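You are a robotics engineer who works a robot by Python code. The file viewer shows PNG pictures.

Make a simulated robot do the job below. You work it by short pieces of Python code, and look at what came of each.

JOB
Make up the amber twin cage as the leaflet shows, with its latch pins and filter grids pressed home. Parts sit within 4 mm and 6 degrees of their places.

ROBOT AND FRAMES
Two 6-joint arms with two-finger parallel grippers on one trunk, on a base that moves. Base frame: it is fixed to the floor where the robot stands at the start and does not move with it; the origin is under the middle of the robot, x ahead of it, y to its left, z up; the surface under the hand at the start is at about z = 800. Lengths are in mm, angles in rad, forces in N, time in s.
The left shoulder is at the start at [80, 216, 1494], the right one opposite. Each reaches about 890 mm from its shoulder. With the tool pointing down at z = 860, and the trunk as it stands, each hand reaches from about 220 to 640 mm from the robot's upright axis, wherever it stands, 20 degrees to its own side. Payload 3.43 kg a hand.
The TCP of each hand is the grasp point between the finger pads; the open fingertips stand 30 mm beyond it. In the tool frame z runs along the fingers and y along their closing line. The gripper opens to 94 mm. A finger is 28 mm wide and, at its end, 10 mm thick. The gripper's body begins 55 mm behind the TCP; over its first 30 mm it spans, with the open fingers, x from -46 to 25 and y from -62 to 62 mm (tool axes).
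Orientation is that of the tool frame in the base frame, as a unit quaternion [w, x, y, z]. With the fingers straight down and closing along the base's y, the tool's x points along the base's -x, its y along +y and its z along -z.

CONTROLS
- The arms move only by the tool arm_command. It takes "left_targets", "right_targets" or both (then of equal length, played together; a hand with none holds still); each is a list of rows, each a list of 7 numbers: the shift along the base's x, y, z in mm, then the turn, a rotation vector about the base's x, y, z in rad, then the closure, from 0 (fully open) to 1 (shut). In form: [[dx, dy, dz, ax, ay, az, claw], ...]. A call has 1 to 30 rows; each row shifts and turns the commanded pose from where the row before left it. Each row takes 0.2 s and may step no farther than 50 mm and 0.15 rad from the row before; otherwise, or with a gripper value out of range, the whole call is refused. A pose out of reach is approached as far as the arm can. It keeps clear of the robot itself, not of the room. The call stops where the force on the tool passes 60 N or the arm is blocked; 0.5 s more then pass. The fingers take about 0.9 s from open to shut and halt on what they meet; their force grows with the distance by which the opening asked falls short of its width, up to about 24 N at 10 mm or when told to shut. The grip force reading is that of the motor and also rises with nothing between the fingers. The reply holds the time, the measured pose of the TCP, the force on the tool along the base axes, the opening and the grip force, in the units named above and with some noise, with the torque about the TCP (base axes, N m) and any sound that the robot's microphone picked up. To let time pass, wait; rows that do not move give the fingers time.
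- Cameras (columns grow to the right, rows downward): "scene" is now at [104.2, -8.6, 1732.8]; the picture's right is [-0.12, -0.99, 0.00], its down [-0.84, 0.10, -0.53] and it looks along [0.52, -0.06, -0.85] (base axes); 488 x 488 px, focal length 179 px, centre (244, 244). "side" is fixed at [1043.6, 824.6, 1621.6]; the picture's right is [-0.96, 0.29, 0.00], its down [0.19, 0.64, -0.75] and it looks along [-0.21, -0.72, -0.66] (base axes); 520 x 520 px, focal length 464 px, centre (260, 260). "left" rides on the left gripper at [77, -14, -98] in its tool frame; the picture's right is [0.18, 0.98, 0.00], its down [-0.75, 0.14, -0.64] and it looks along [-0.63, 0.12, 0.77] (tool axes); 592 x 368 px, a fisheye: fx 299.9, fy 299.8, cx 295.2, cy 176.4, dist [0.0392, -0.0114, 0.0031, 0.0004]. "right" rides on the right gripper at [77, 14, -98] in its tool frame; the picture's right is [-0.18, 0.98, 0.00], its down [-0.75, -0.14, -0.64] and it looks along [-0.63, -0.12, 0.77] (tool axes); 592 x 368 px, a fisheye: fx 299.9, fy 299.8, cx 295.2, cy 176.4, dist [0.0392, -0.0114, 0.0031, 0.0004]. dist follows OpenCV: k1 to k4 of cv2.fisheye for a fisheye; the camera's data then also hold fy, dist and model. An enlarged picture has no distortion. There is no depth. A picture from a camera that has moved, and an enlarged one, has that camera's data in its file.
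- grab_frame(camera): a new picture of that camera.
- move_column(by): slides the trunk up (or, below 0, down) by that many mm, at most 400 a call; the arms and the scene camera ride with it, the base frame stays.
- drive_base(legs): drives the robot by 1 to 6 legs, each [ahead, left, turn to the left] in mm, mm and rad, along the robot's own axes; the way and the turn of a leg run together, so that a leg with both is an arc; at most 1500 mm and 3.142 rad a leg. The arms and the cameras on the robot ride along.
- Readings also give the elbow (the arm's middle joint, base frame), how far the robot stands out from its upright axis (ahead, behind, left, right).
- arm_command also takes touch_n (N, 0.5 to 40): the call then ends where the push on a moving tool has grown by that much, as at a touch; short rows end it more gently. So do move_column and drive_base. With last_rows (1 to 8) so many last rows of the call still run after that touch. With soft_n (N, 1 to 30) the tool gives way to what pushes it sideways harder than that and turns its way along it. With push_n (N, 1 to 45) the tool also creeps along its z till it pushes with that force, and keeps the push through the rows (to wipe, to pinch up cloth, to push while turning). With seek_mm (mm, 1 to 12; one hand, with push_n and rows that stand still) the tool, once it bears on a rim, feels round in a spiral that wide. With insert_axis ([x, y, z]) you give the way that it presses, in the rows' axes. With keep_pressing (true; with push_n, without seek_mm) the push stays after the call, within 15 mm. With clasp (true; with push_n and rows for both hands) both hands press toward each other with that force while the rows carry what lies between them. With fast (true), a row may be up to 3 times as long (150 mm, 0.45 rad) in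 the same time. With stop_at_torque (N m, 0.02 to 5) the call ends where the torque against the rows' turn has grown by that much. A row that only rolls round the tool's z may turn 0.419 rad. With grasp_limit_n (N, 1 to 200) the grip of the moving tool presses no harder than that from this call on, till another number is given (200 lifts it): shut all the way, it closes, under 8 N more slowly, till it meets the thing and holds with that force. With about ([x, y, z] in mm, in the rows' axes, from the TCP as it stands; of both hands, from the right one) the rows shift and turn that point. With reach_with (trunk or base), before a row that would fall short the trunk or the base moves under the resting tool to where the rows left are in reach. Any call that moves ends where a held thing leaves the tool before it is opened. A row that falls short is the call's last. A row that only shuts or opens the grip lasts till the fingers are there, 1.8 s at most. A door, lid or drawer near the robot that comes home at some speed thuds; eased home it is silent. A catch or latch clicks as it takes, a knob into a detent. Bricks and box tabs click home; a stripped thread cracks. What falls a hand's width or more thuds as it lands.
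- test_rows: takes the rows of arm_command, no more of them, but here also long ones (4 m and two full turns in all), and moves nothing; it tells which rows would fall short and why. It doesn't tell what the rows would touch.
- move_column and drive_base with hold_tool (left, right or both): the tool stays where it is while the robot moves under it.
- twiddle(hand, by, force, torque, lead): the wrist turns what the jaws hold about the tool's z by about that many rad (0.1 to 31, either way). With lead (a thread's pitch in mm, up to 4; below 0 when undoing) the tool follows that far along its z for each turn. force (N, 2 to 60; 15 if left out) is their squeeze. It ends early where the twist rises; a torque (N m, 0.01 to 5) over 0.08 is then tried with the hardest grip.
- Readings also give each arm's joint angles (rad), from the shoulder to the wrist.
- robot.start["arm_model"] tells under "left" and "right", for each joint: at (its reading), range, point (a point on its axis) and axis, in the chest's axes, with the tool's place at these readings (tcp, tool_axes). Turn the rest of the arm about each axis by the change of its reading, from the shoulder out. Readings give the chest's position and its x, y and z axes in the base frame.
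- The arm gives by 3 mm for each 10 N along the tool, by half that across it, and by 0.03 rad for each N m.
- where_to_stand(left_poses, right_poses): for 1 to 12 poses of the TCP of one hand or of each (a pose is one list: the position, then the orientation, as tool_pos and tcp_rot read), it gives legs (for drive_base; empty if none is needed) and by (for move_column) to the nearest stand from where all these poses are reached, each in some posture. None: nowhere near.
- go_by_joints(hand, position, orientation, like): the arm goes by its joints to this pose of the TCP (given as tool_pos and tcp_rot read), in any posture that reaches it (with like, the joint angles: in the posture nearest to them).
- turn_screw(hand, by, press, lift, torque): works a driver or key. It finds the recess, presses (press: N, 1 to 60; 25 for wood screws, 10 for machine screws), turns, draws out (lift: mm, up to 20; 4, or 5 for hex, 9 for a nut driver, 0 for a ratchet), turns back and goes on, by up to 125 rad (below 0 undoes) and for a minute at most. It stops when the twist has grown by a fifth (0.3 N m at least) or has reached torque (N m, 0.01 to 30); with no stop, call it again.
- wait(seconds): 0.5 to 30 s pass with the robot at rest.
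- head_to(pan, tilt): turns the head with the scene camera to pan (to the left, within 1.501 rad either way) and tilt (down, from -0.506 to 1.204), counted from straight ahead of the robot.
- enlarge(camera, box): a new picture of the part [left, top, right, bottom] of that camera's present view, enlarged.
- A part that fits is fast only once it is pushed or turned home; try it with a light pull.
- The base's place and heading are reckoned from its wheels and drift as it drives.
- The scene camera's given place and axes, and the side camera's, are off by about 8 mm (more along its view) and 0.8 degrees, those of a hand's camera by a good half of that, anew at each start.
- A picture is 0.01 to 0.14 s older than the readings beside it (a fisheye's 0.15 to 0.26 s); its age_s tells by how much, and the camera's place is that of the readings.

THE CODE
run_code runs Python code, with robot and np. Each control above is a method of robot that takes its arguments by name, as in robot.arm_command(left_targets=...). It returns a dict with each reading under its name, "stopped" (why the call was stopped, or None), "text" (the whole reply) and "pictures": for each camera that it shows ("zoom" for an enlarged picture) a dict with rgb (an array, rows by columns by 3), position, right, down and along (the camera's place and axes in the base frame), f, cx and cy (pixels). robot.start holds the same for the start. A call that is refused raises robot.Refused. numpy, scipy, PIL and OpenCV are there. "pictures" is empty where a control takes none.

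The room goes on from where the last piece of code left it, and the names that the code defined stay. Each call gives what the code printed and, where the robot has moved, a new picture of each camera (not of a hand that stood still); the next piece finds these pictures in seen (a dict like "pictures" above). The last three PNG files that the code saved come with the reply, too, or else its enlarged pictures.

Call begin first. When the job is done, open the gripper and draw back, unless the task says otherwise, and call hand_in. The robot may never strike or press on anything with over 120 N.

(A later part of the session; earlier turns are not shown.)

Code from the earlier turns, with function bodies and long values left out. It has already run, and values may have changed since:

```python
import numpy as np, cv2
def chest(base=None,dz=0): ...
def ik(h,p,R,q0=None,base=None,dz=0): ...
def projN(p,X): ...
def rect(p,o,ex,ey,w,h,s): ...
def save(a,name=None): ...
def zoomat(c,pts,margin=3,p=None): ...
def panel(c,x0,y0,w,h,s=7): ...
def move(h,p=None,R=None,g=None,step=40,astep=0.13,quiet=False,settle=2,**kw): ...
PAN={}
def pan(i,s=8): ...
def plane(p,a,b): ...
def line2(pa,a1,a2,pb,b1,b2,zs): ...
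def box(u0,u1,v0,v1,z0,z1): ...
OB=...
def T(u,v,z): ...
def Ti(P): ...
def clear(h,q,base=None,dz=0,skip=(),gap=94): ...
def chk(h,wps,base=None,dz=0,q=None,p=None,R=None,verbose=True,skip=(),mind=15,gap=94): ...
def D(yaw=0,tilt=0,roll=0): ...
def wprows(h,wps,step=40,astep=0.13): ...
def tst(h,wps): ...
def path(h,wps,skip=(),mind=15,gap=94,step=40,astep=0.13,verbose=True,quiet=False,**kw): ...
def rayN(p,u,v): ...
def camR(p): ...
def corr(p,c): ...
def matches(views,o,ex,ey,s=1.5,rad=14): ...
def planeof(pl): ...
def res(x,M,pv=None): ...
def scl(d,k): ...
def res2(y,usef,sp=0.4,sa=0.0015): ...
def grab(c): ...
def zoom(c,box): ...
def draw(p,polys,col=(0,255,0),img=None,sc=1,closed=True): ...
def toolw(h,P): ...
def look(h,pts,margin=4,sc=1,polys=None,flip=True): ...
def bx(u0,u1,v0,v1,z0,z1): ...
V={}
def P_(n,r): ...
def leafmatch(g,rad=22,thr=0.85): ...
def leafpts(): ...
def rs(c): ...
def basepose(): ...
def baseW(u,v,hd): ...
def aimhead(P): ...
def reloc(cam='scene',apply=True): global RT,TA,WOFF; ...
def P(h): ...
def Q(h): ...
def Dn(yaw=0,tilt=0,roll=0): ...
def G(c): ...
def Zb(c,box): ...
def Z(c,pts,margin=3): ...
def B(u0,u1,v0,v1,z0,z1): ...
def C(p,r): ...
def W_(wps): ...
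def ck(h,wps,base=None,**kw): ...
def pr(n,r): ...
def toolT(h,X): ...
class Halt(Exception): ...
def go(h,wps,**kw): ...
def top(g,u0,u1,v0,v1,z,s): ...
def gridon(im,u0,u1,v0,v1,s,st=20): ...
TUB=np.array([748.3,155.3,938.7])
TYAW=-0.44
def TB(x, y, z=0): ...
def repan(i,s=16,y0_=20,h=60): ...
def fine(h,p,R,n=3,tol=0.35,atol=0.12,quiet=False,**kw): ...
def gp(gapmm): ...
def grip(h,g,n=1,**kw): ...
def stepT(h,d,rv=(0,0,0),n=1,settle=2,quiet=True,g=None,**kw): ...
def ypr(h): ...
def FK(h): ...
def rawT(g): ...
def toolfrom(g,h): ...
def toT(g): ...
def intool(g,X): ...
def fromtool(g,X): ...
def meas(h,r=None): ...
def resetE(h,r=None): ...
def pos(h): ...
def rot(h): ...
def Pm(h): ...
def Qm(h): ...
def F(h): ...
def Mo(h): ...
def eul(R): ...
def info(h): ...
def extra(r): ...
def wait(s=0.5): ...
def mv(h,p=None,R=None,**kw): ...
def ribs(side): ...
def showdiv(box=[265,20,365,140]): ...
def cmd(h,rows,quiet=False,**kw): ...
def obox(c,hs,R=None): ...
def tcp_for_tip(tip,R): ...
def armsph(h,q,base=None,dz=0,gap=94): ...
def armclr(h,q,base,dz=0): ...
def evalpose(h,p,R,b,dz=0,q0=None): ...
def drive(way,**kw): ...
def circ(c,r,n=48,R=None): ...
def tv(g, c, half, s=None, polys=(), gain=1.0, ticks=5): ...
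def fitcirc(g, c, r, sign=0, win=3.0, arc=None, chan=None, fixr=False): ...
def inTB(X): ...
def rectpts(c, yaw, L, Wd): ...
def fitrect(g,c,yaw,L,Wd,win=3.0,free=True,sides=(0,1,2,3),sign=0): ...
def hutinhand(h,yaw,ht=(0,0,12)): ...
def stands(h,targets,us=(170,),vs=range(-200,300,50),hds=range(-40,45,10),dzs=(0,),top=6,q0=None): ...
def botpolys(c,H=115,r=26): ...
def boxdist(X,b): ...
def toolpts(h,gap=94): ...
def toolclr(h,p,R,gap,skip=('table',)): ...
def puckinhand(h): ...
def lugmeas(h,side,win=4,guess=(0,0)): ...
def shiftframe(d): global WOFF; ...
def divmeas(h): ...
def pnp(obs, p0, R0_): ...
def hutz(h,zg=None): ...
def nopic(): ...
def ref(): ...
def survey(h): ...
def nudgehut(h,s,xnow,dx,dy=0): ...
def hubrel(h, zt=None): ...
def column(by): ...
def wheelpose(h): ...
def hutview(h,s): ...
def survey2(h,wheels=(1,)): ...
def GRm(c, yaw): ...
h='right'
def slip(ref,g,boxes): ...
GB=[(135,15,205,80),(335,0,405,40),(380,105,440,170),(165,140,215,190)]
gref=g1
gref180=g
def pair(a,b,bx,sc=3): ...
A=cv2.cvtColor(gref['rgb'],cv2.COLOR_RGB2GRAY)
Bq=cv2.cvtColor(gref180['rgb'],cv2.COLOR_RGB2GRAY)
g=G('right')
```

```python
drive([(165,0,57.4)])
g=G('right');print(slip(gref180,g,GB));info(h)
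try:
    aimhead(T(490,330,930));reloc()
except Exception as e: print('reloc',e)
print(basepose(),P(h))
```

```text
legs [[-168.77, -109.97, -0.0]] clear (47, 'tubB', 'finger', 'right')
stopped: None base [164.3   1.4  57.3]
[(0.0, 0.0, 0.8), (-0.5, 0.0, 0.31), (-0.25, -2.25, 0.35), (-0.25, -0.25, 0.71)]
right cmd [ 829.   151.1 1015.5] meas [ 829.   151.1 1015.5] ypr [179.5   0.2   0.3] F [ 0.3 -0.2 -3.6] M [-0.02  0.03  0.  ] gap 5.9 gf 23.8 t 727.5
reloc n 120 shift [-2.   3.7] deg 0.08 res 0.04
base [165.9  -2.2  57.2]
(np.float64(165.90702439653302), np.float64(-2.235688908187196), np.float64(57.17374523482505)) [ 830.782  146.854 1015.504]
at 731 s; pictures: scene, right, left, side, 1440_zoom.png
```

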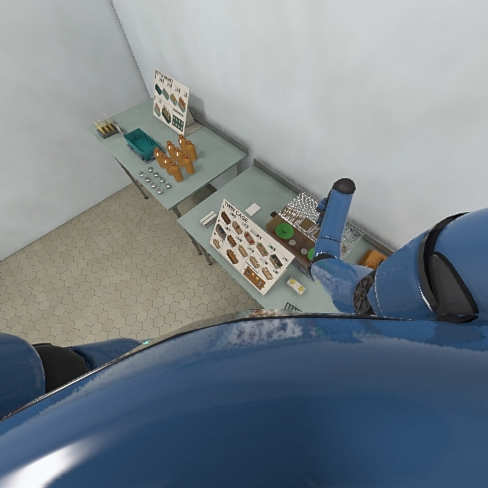

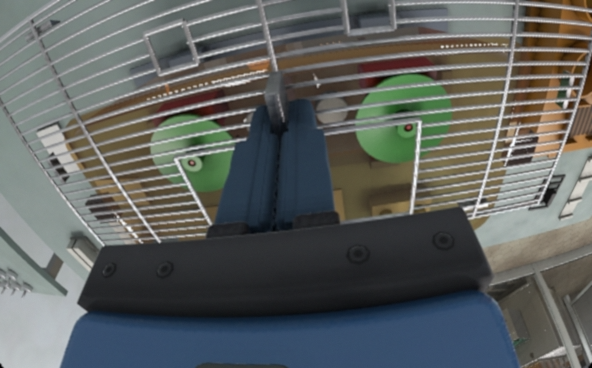

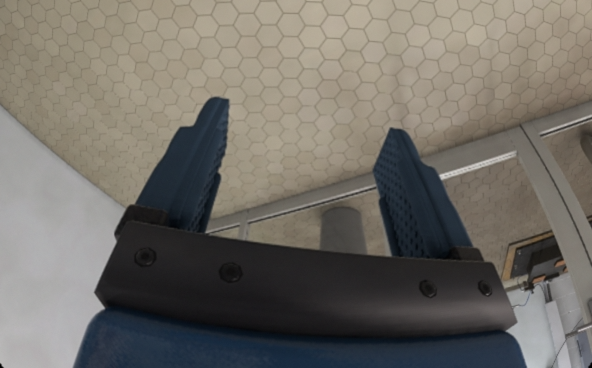

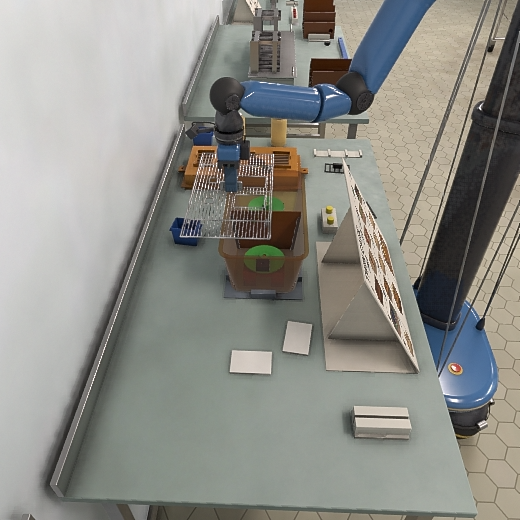

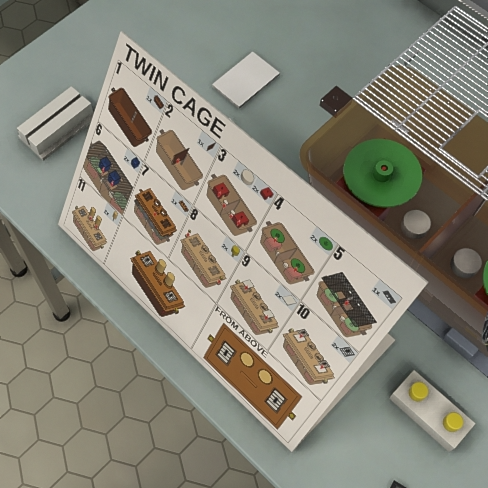

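```python
go(h,[((TUB[0],TUB[1],1005),Dn(180+TYAW))],gap=6,step=15,verbose=False)
g=G('right');tp,tR=g['tool'];print(tp,eul(tR))
c=tp+tR@np.array([0,0,32.3]);yw=eul(tR)[0]
pol=GRm(c,yw)
im=draw(g,pol,sc=2.5)
tubp=[[TB(x,y,0) for x,y in((188,101.5),(-188,101.5),(-188,-101.5),(188,-101.5))]]+[circ(TB(s*203.2,0,0),3.45) for s in(-1,1)]
im=draw(g,tubp,(255,0,0),img=im,sc=2.5)
save(im)
```

```text
right cmd [ 748.3  155.3 1005. ] meas [ 749.8  151.8 1005.5] ypr [179.3  -0.1  -0.2] F [ 0.5 -0.3 -3.4] M [-0.05  0.02  0.01] gap 5.9 gf 23.5 t 733.0
[ 749.485  151.799 1005.029] [179.239  -0.111  -0.12 ]
at 733 s; pictures: scene, right, side, v077.png
```

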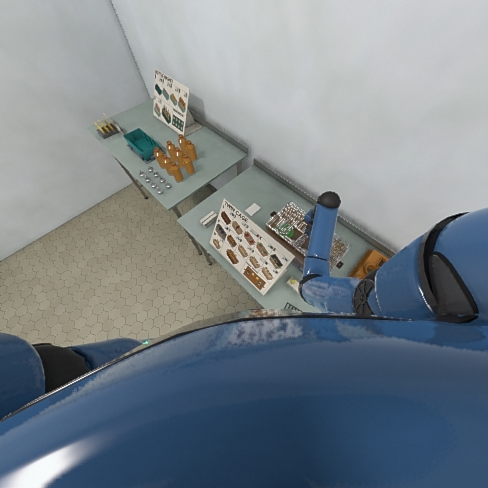

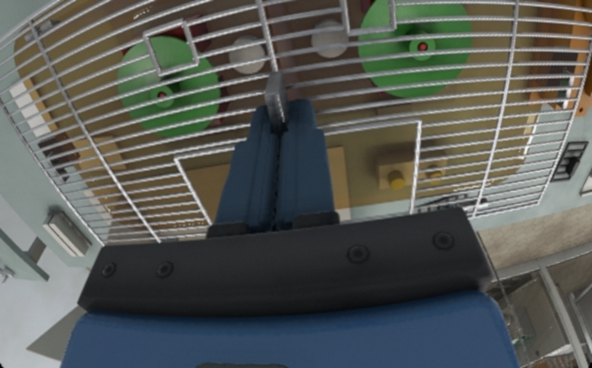

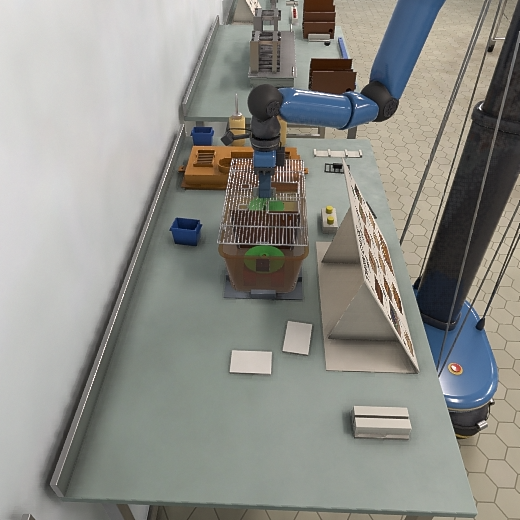

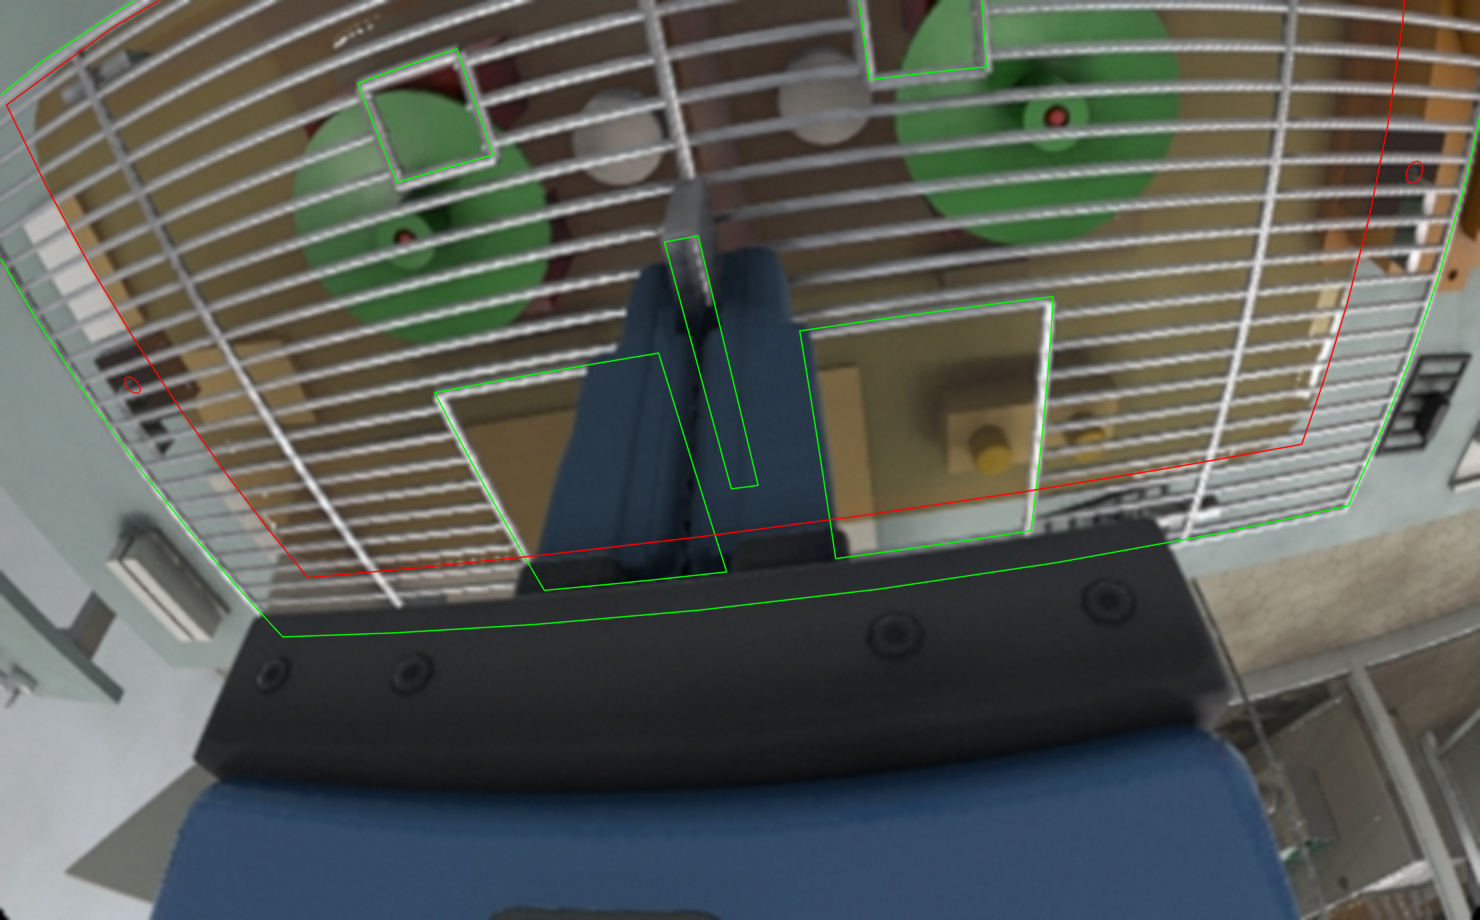

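```python
ims=[]
LZ={}
for s in(-1,1):
    c0=TB(s*203.2,0,0);z=Z(h,C(c0,30));LZ[s]=z
    ims.append(tv(z,c0,28,polys=[circ(c0,3.45),[TB(s*188,15,0),TB(s*216,15,0),TB(s*216,-15,0),TB(s*188,-15,0)]],gain=1.8))
    print(z['tool'][0])
save(np.hstack(ims))
z=Z('scene',B(620,880,-80,390,938,975));save(z['rgb']);V['sc_gridhover']=z
```

```text
[ 749.485  151.799 1005.029]
[ 749.485  151.799 1005.029]
at 733 s; pictures: v078.png, v079.png
```

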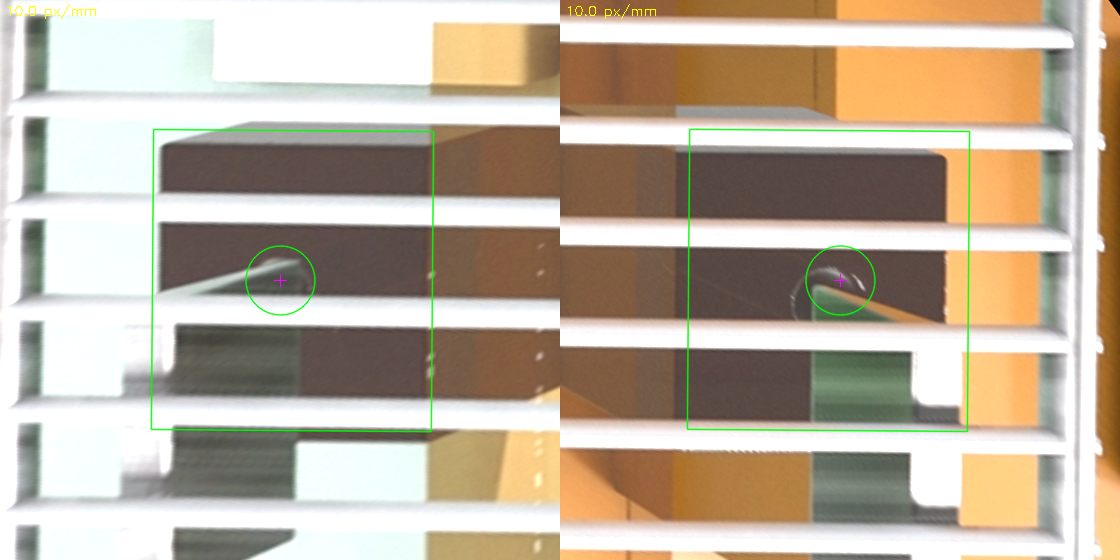

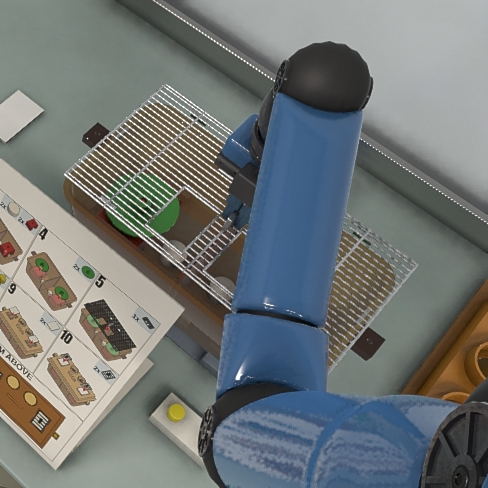

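```python
stepT(h,(-2.7,4.25,0),rv=(0,0,0.2))
stepT(h,(0,0,-19),n=3,touch_n=4,quiet=False)
ims=[]
for s in(-1,1):
    c0=TB(s*203.2,0,0);z=Z(h,C(c0,30));LZ[s]=z
    ims.append(tv(z,c0,28,polys=[circ(c0,3.45),[TB(s*188,15,0),TB(s*216,15,0),TB(s*216,-15,0),TB(s*188,-15,0)]],gain=1.5))
print(z['tool'][0],eul(z['tool'][1]))
save(np.hstack(ims))
z=Z('scene',B(620,880,-80,390,938,975));save(z['rgb'])
```

```text
right cmd [745.6 159.5 986. ] meas [746.2 156.2 985.2] ypr [179.8  -0.2  -0.2] F [ 0.4  0.4 -3.5] M [-0.02  0.03  0.02] gap 5.9 gf 23.7 t 735.0
[745.918 156.259 985.263] [179.765  -0.187  -0.248]
at 735 s; pictures: scene, right, side, v080.png, v081.png
```

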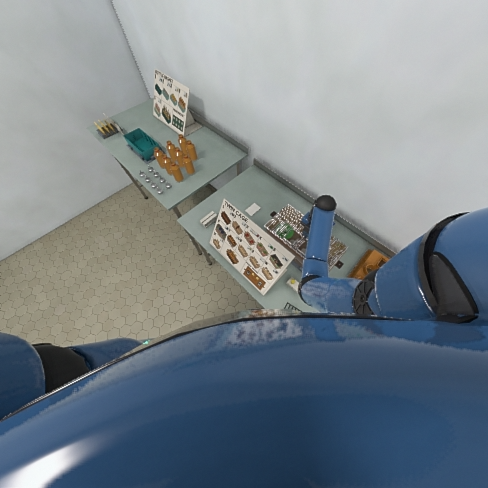

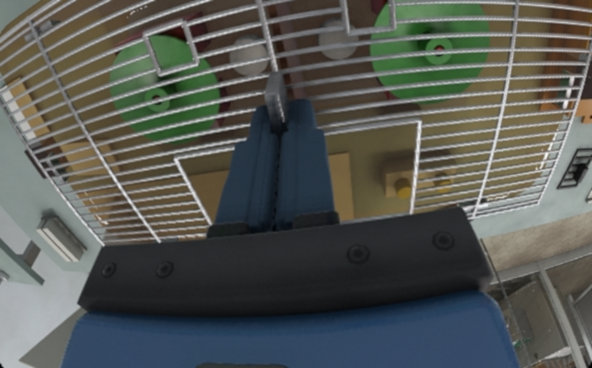

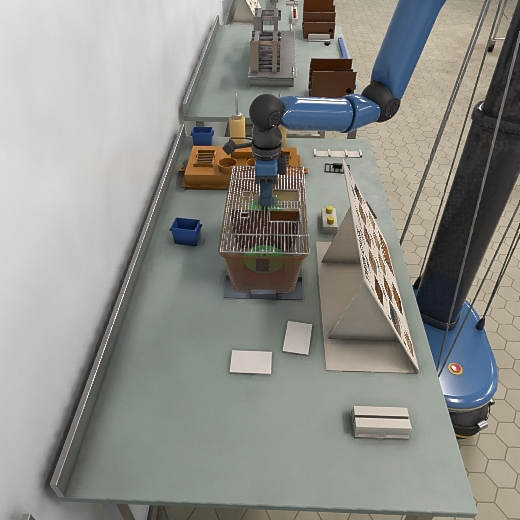

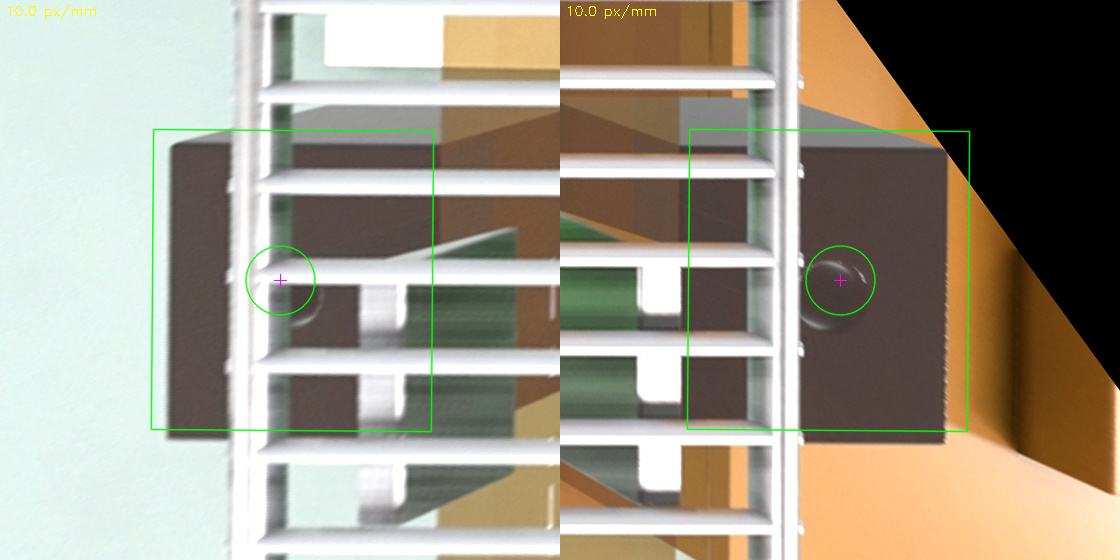

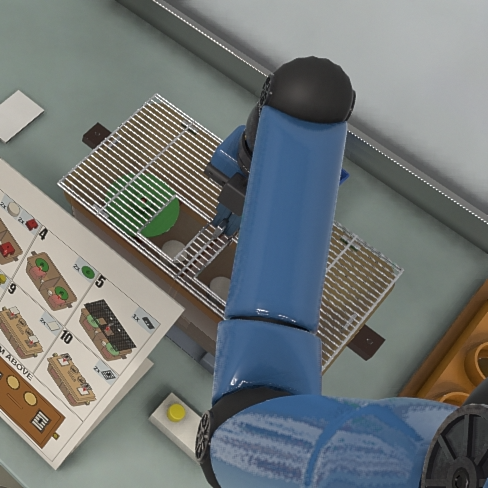

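```python
stepT(h,(1.0,-1.3,0),rv=(0,0,-0.25))
for i in range(9):
    r=stepT(h,(0,0,-1.5),n=1,settle=3,touch_n=5)
    print(i,P(h).round(1),Pm(h).round(1),F(h).round(1),Mo(h).round(2))
    if r['stopped'] or F(h)[2]>0.3: break
```

```text
0 [746.6 158.2 984.5] [747.9 153.8 984.3] [ 0.   0.2 -4. ] [ 0.03 -0.02  0.  ]
1 [746.6 158.2 983. ] [748.8 155.1 983.5] [ 0.1 -0.3 -2.8] [-0.03  0.03  0.01]
2 [746.6 158.2 981.5] [748.  155.8 982.3] [ 0.1  0.  -4.3] [0.01 0.01 0.01]
3 [746.6 158.2 980. ] [748.1 155.5 980.6] [-0.2  0.2 -3.2] [ 0.03 -0.01  0.02]
4 [746.6 158.2 978.5] [747.4 154.8 980.5] [ 0.9  0.1 -3.3] [-0.01  0.02  0.02]
5 [746.6 158.2 977. ] [746.2 156.2 978.6] [-0.5 -1.  -3.3] [-0.01 -0.03  0.03]
6 [746.6 158.2 975.5] [747.8 155.8 976.3] [-0.7  0.1 -2.9] [-0.04  0.02  0.04]
7 [746.6 158.2 974. ] [748.2 156.  974.5] [ 1.7 -0.6 -3.4] [-0.03 -0.01  0.09]
8 [746.6 158.2 972.5] [747.3 155.5 973.6] [ 3.1 -0.1 -0.3] [-0.09 -0.03  0.13]
at 745 s; pictures: scene, right, side
```

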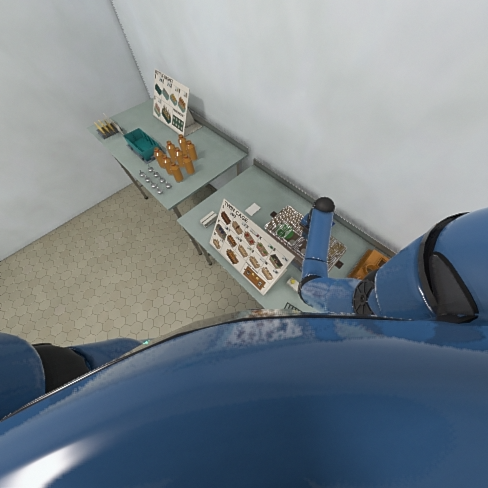

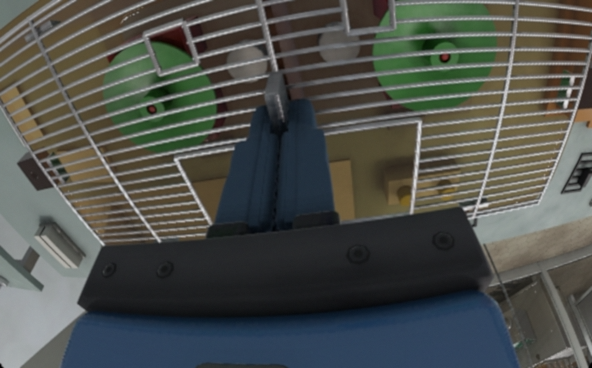

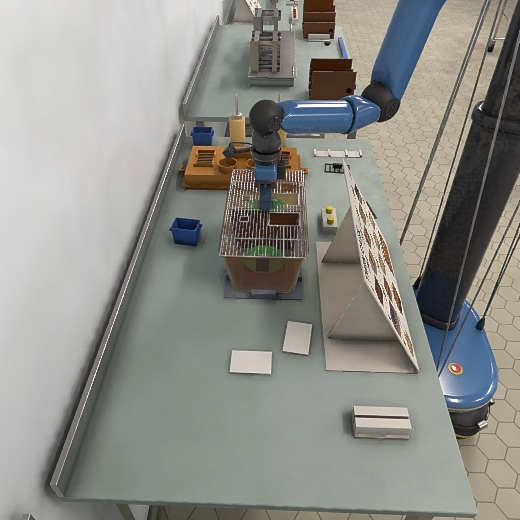

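```python
wait(0.8);info(h)
ims=[]
for s in(-1,1):
    c0=TB(s*203.2,0,0);z=Z(h,C(c0,30));LZ[s]=z
    ims.append(tv(z,c0,28,polys=[circ(c0,3.45),[TB(s*188,15,0),TB(s*216,15,0),TB(s*216,-15,0),TB(s*188,-15,0)]],gain=1.5))
print(z['tool'][0],eul(z['tool'][1]))
save(np.hstack(ims))
a=Z('scene',[TB(-215,-110,0),TB(-215,110,0),TB(-100,110,0),TB(-100,-110,0)]);b=Z('side',[TB(-215,-110,-20),TB(-215,110,-20),TB(-120,110,0),TB(-120,-110,0)])
save(cv2.resize(a['rgb'],None,fx=2,fy=2,interpolation=cv2.INTER_CUBIC));save(cv2.resize(b['rgb'],None,fx=2,fy=2,interpolation=cv2.INTER_CUBIC))
```

```text
right cmd [746.6 158.2 972.5] meas [747.3 155.5 973.6] ypr [179.5   0.   -0.1] F [ 2.6 -0.6 -1.3] M [-0.09  0.    0.13] gap 5.9 gf 24.0 t 745.6
[746.671 155.058 973.744] [179.417   0.018  -0.073]
at 746 s; pictures: scene, side, v082.png, v083.png, v084.png
```

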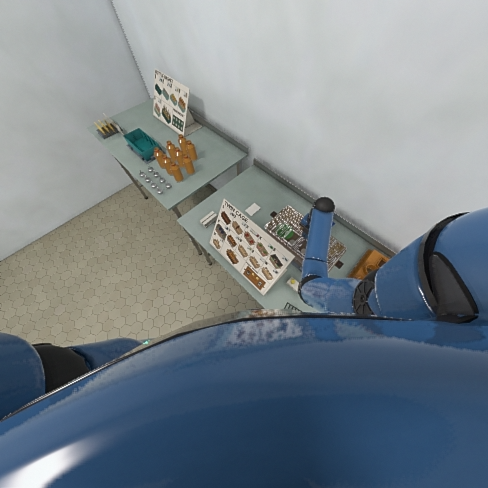

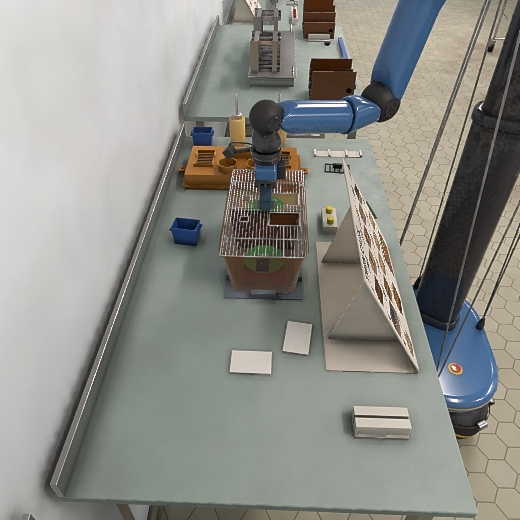

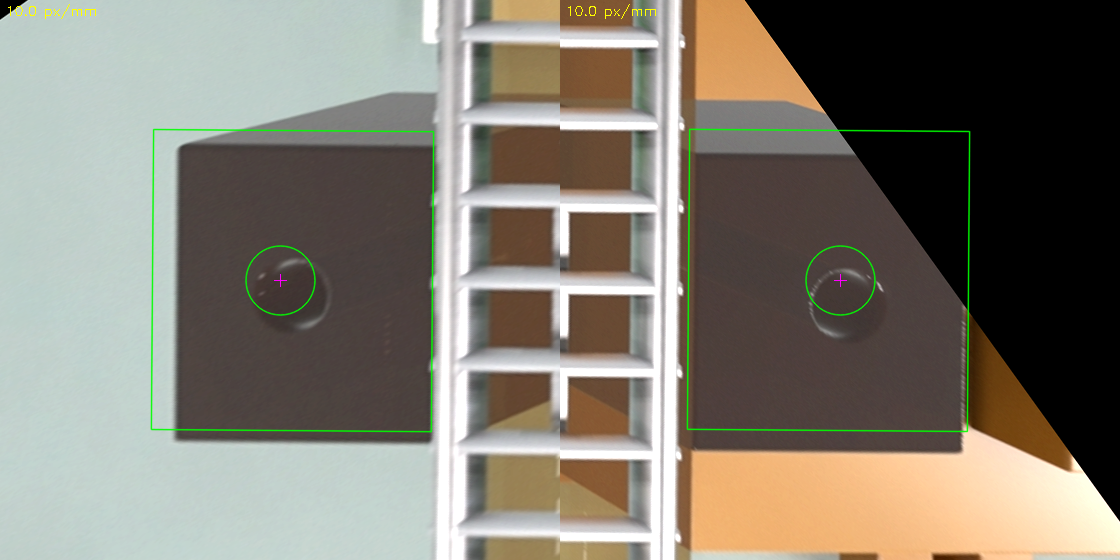

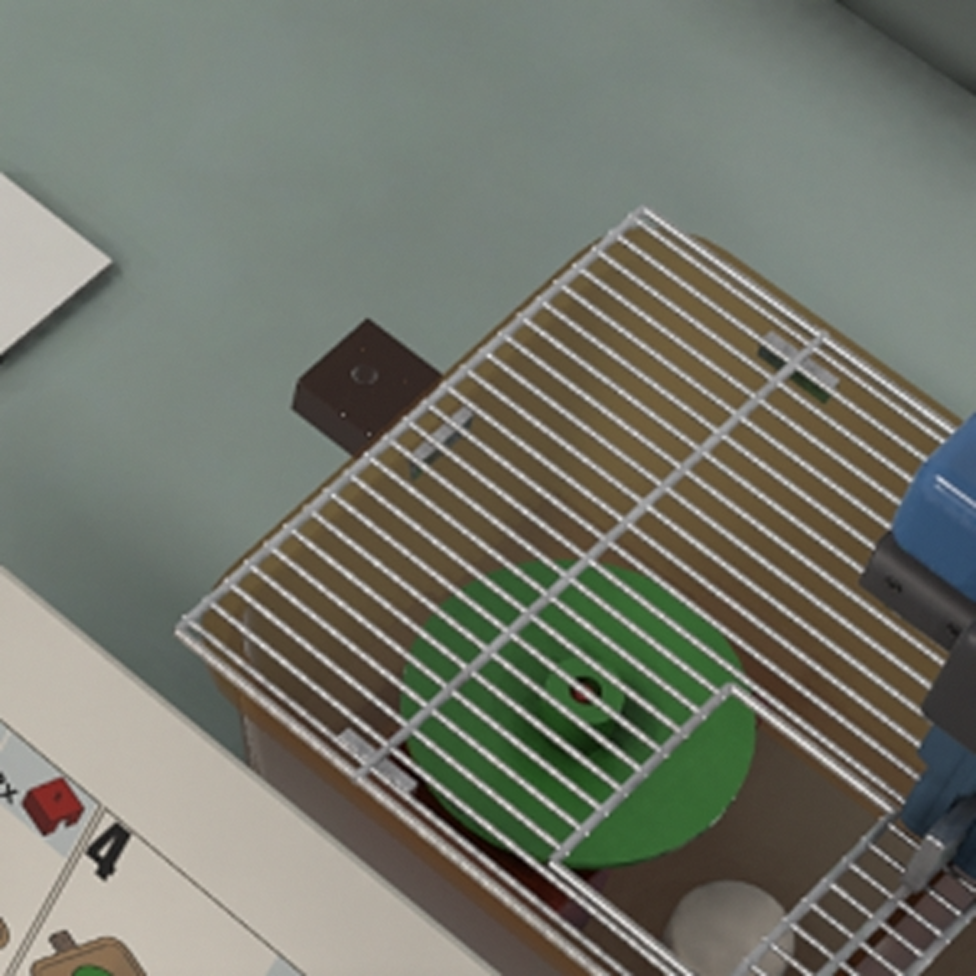

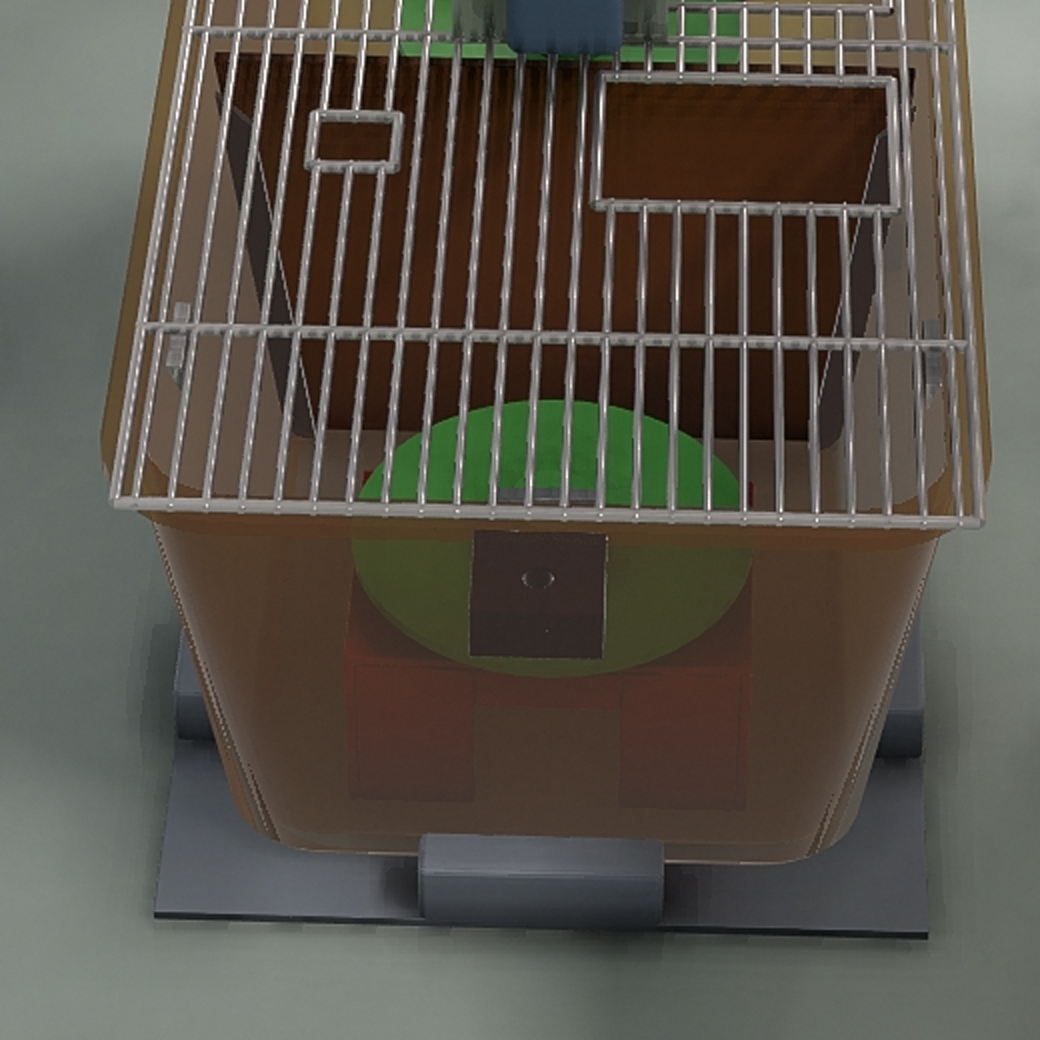

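```python
stepT(h,(0,0,1.2));stepT(h,(1.0,-1.2,0),quiet=False)
for i in range(4):
    r=stepT(h,(0,0,-1.0),n=1,settle=3,touch_n=6)
    print(i,P(h).round(1),Pm(h).round(1),F(h).round(1),Mo(h).round(2))
    if r['stopped'] or F(h)[2]>1.0: break
```

```text
right cmd [747.6 157.  973.7] meas [746.5 154.3 975.1] ypr [179.3  -0.2  -0.2] F [-0.3 -0.2 -3.2] M [0.   0.02 0.03] gap 5.9 gf 23.8 t 747.0
0 [747.6 157.  972.7] [749.2 155.6 973.7] [-0.4 -0.  -1.2] [-0.06 -0.11  0.  ]
1 [747.6 157.  971.7] [749.  155.3 973.7] [1.  0.7 1.2] [-0.07  0.17  0.09]
at 749 s; pictures: scene, side
```

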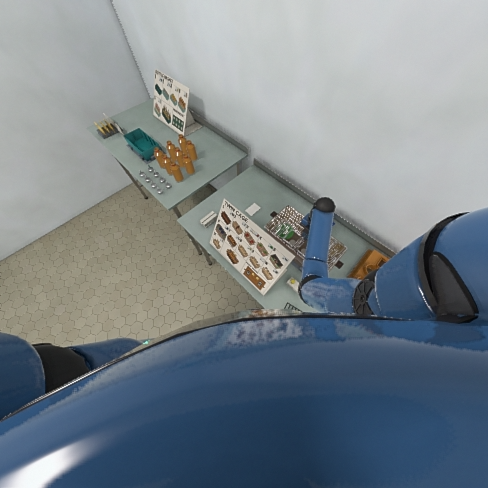

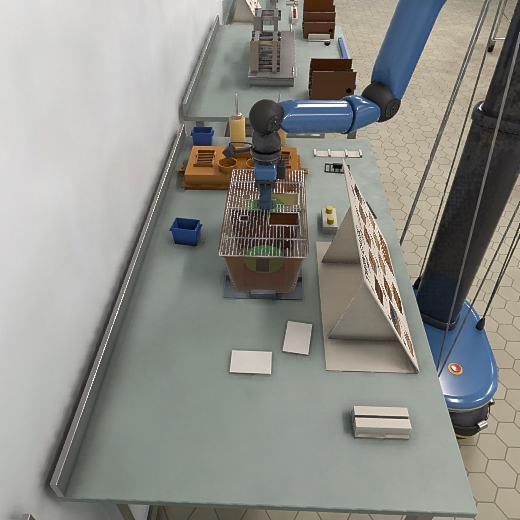

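```python
grip(h,gp(14));grip(h,gp(26),2)
stepT(h,(0,0,40),n=3,quiet=False)
ims=[]
for s in(-1,1):
    c0=TB(s*196,0,0);z=Z(h,C(c0,36));LZ[s]=z
    ims.append(tv(z,c0,28,polys=[circ(TB(s*203.2,0,0),3.45)],gain=1.5))
print(z['tool'][0],eul(z['tool'][1]))
save(np.hstack(ims))
b=Z('side',[TB(-215,-110,-20),TB(-215,110,-20),TB(-120,110,0),TB(-120,-110,0)])
save(cv2.resize(b['rgb'],None,fx=2,fy=2,interpolation=cv2.INTER_CUBIC))
```

```text
right cmd [747.6 157.  971.7] meas [749.2 155.4 973.4] ypr [179.4  -0.   -0.1] F [-0.1  0.4 -0.6] M [ 0.   -0.01  0.  ] gap 13.6 gf 0.1 t 751.1
right cmd [747.6 157.  971.7] meas [747.9 153.  973.4] ypr [179.4  -0.    0. ] F [-0.  -0.6 -0.2] M [ 0.01  0.   -0.01] gap 25.8 gf 0.1 t 752.0
right cmd [ 748.2  155.5 1012.8] meas [ 748.8  154.  1013.9] ypr [179.4   0.1  -0.1] F [-0.5 -0.3  0.7] M [ 0.03 -0.    0.02] gap 25.8 gf 0.0 t 753.0
[ 749.058  154.002 1014.152] [179.459   0.083  -0.056]
at 753 s; pictures: scene, right, side, v085.png, v086.png
```

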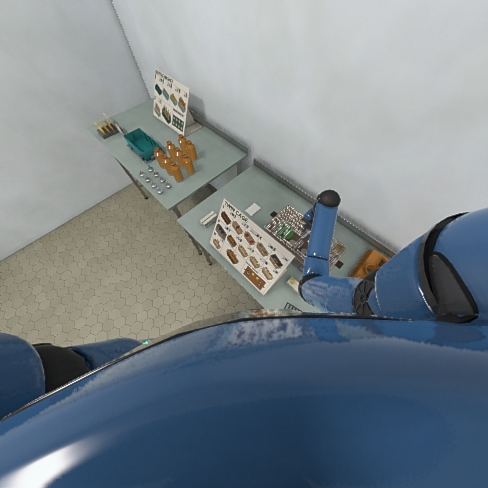

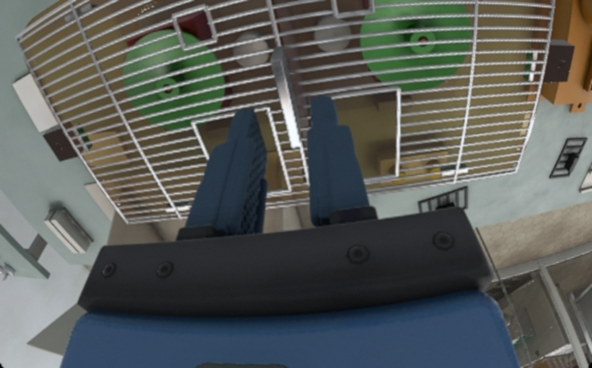

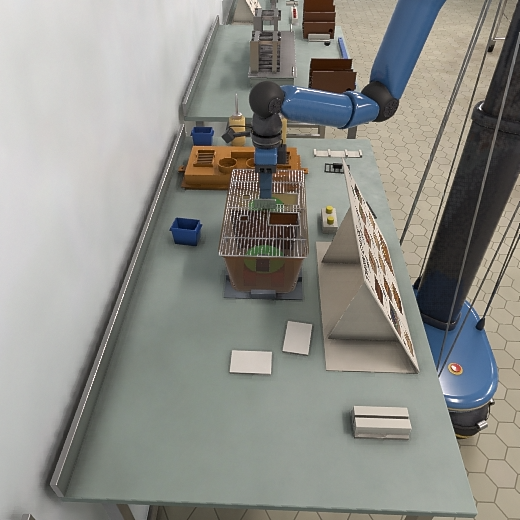

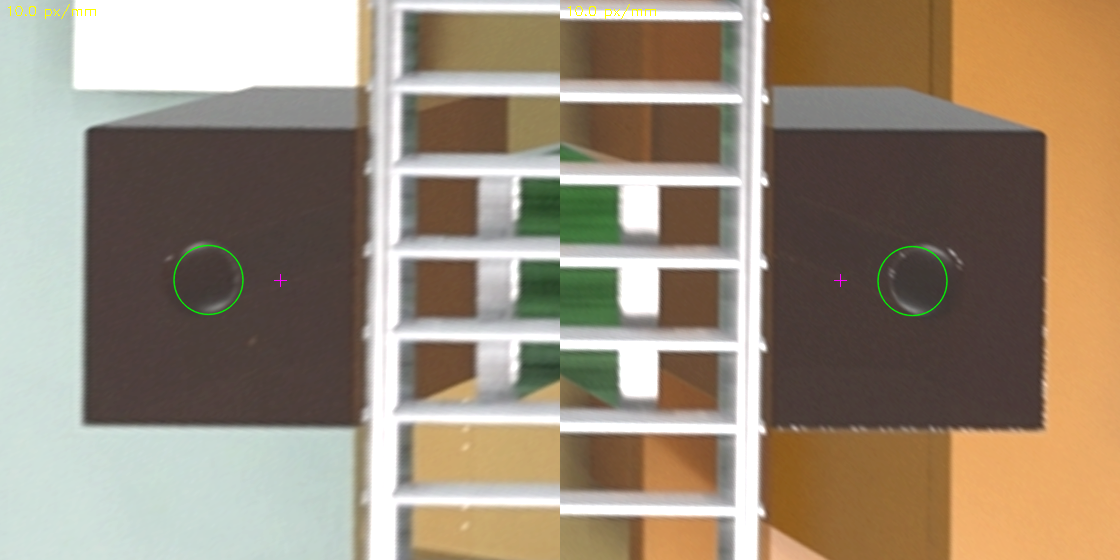

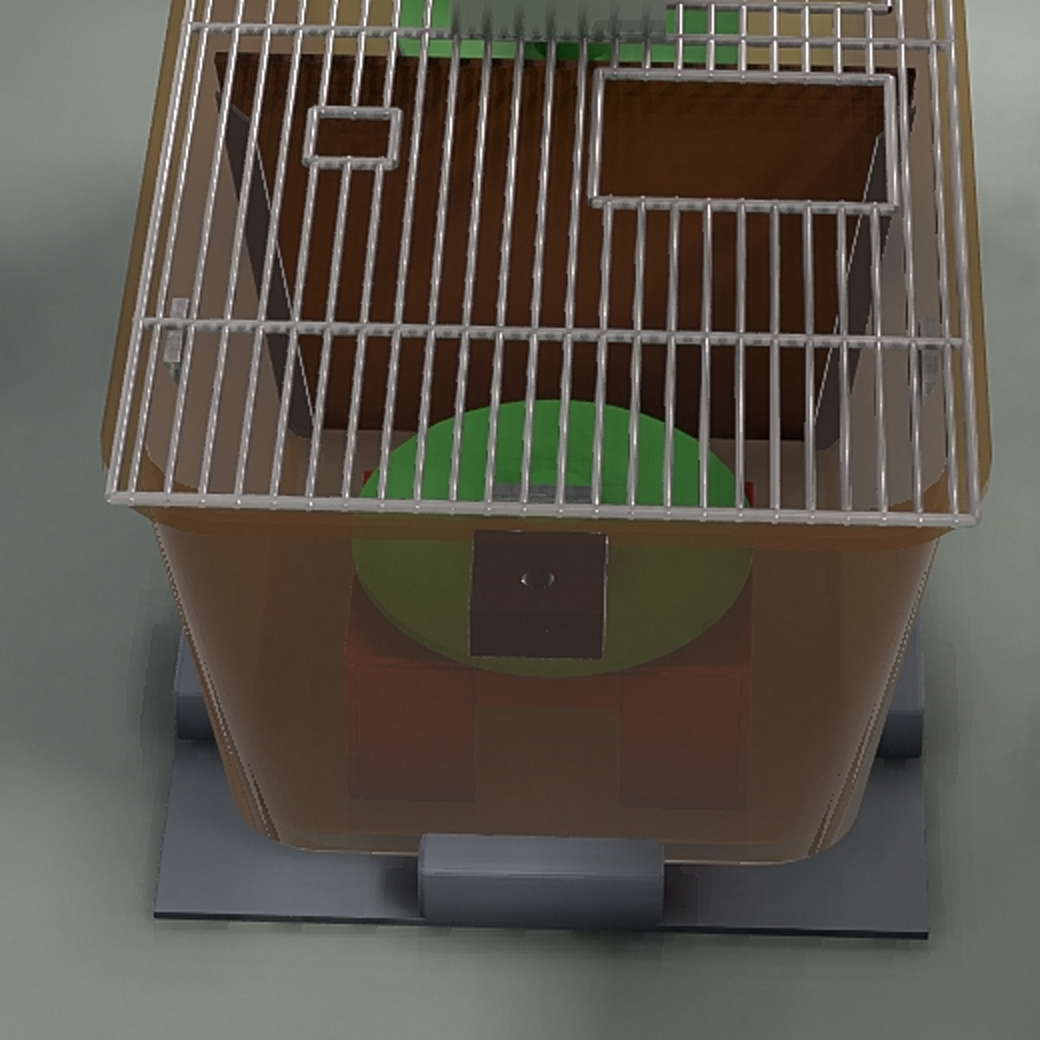

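```python
OB['grid']=box(TUB[0]-99,TUB[0]+99,TUB[1]-184,TUB[1]+184,936,942)
OB['gridh']=box(TUB[0]-28,TUB[0]+28,TUB[1]-4,TUB[1]+4,940,967)
print(type(PAN),len(PAN), PAN.keys() if isinstance(PAN,dict) else '')
p6=PAN[6] if isinstance(PAN,dict) else PAN[5]
save(p6)
b=Z('side',B(915,1005,85,155,801,866));save(b['rgb']);V['side_blue1']=b
b2=Z('side',B(940,1030,-455,-385,801,866));save(b2['rgb']);V['side_blue2']=b2
```

```text
<class 'dict'> 9 dict_keys([3, 4, 8, 9, 5, 10, 'top', 'fin', 11])
Traceback (most recent call last):
  File "code137", line 4, in <module>
    p6=PAN[6] if isinstance(PAN,dict) else PAN[5]
       ~~~^^^
KeyError: 6
at 753 s; pictures: none, as the robot has not moved
```

```python
try:
    x=repan(6);print(type(x))
    save(PAN[6] if 6 in PAN else x)
except Exception as e: print(e)
b=Z('side',B(915,1005,85,155,801,866));save(b['rgb']);V['side_blue1']=b
b2=Z('side',B(940,1030,-455,-385,801,866));save(b2['rgb']);V['side_blue2']=b2
```

```text
6
at 753 s; pictures: v087.png, v088.png
```

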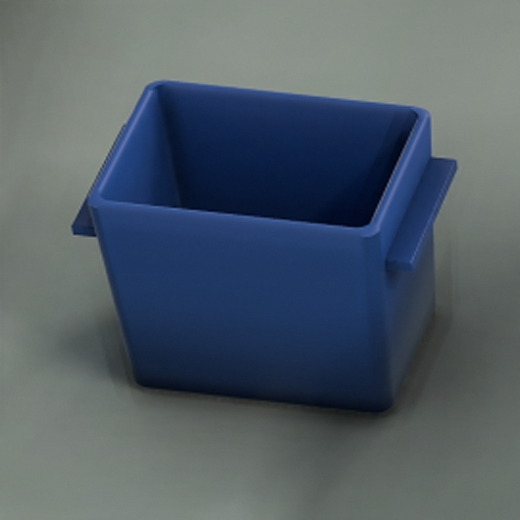

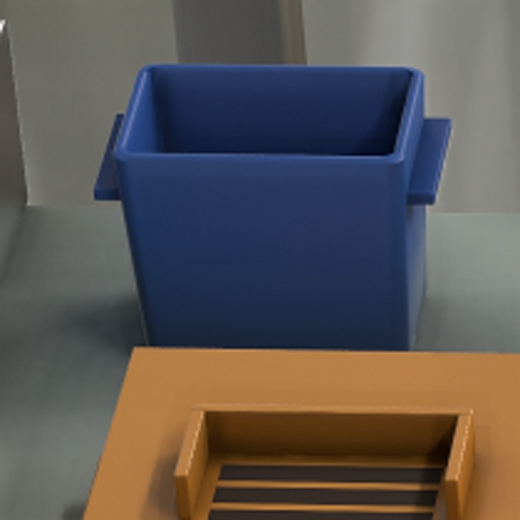

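```python
b=basepose()
for dz in(0,-50,-100,-140):
    for p,R in[((960,120,880),Dn(0)),((960,120,1030),Dn(0)),((703,197,975),Dn(0)),((703,113,975),Dn(0)),((703,197,1040),Dn(0))]:
        q,e,m,c=evalpose(h,p,R,b,dz)
        print(dz,p,'err %.1f mar %.2f clr %.0f'%(e,m,c),q.round(2))
```

```text
0 (960, 120, 880) err 36.9 mar 0.18 clr 183 [ 0.7   0.85  0.    0.22 -0.   -1.01  0.29]
0 (960, 120, 1030) err 0.0 mar 0.41 clr 180 [ 0.7   0.76  0.    0.83 -0.   -1.6   0.29]
0 (703, 197, 975) err 0.0 mar 0.21 clr 35 [ 0.33  0.12  0.    1.67 -0.   -1.79  0.67]
0 (703, 113, 975) err 0.0 mar 0.19 clr 60 [ 0.51 -0.    0.    1.82 -0.   -1.82  0.49]
0 (703, 197, 1040) err 0.0 mar 0.02 clr 54 [ 0.33  0.16  0.    1.83 -0.   -1.99  0.67]
-50 (960, 120, 880) err 12.6 mar 0.18 clr 178 [ 0.7   0.91  0.    0.22 -0.   -1.11  0.29]
-50 (960, 120, 1030) err 0.0 mar 0.25 clr 138 [ 0.7   0.76  0.    1.   -0.   -1.75  0.29]
-50 (703, 197, 975) err 0.0 mar 0.06 clr 7 [ 0.33  0.15  0.    1.8  -0.   -1.95  0.67]
-50 (703, 113, 975) err 0.0 mar 0.03 clr 43 [ 0.51  0.03  0.    1.95 -0.   -1.97  0.49]
-50 (703, 197, 1040) err 32.0 mar 0.00 clr 20 [ 0.33  0.16  0.    1.92 -0.   -2.01  0.67]
-100 (960, 120, 880) err 0.0 mar 0.53 clr 119 [ 0.7   0.82  0.    0.56 -0.   -1.38  0.29]
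-100 (960, 120, 1030) err 0.0 mar 0.12 clr 109 [ 0.7   0.78  0.    1.11 -0.   -1.89  0.29]
-100 (703, 197, 975) err 21.3 mar 0.00 clr -17 [ 0.33  0.16  0.    1.89 -0.   -2.01  0.67]
-100 (703, 113, 975) err 27.9 mar 0.00 clr 27 [ 0.51  0.03  0.    2.05 -0.   -2.01  0.49]
-100 (703, 197, 1040) err 67.0 mar 0.00 clr -9 [ 0.33  0.17  0.    2.   -0.   -2.01  0.67]
-140 (960, 120, 880) err 0.0 mar 0.45 clr 82 [ 0.7   0.77  0.    0.79 -0.   -1.56  0.29]
-140 (960, 120, 1030) err 0.0 mar 0.02 clr 94 [ 0.7   0.82  0.    1.17 -0.   -1.99  0.29]
-140 (703, 197, 975) err 49.6 mar 0.00 clr -27 [ 0.33  0.16  0.    1.96 -0.   -2.01  0.67]
-140 (703, 113, 975) err 55.9 mar 0.00 clr 19 [ 0.51  0.02  0.    2.12 -0.   -2.01  0.49]
-140 (703, 197, 1040) err 94.6 mar 0.00 clr -25 [ 0.33  0.17  0.    2.06 -0.   -2.01  0.67]
at 753 s; pictures: none, as the robot has not moved
```

```python
go(h,[((800,150,1025),Dn(150)),((880,135,1030),Dn(80)),((950,120,1040),Dn(0))],gap=26,verbose=False)
grip(h,gp(70))
z1=Z(h,B(915,1005,85,155,801,866));save(z1['rgb'])
column(-100)
z2=Z(h,B(915,1005,85,155,801,866));save(z2['rgb']);V['b1_a']=z1;V['b1_b']=z2;info(h)
```

```text
right cmd [ 950.1  119.4 1039.5] meas [ 950.2  118.1 1038.5] ypr [ 0.   0.2 -0.1] F [1.4 0.3 0.2] M [-0.01  0.02 -0.01] gap 25.8 gf 0.0 t 758.6
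right cmd [ 950.1  119.4 1039.5] meas [ 950.5  118.3 1038.7] ypr [ 0.   0.2 -0.1] F [ 0.2 -0.   0. ] M [-0.01  0.02  0.02] gap 69.6 gf 0.1 t 759.7
chest z 1402.1 [-733.0, 107.0]
right cmd [949.5 119.5 937.8] meas [949.5 119.5 937.8] ypr [-0.   0.3 -0.1] F [0.1 0.3 0.3] M [ 0.03 -0.    0.04] gap 69.6 gf 0.0 t 761.5
at 761 s; pictures: scene, right, left, side, v089.png, v090.png
```

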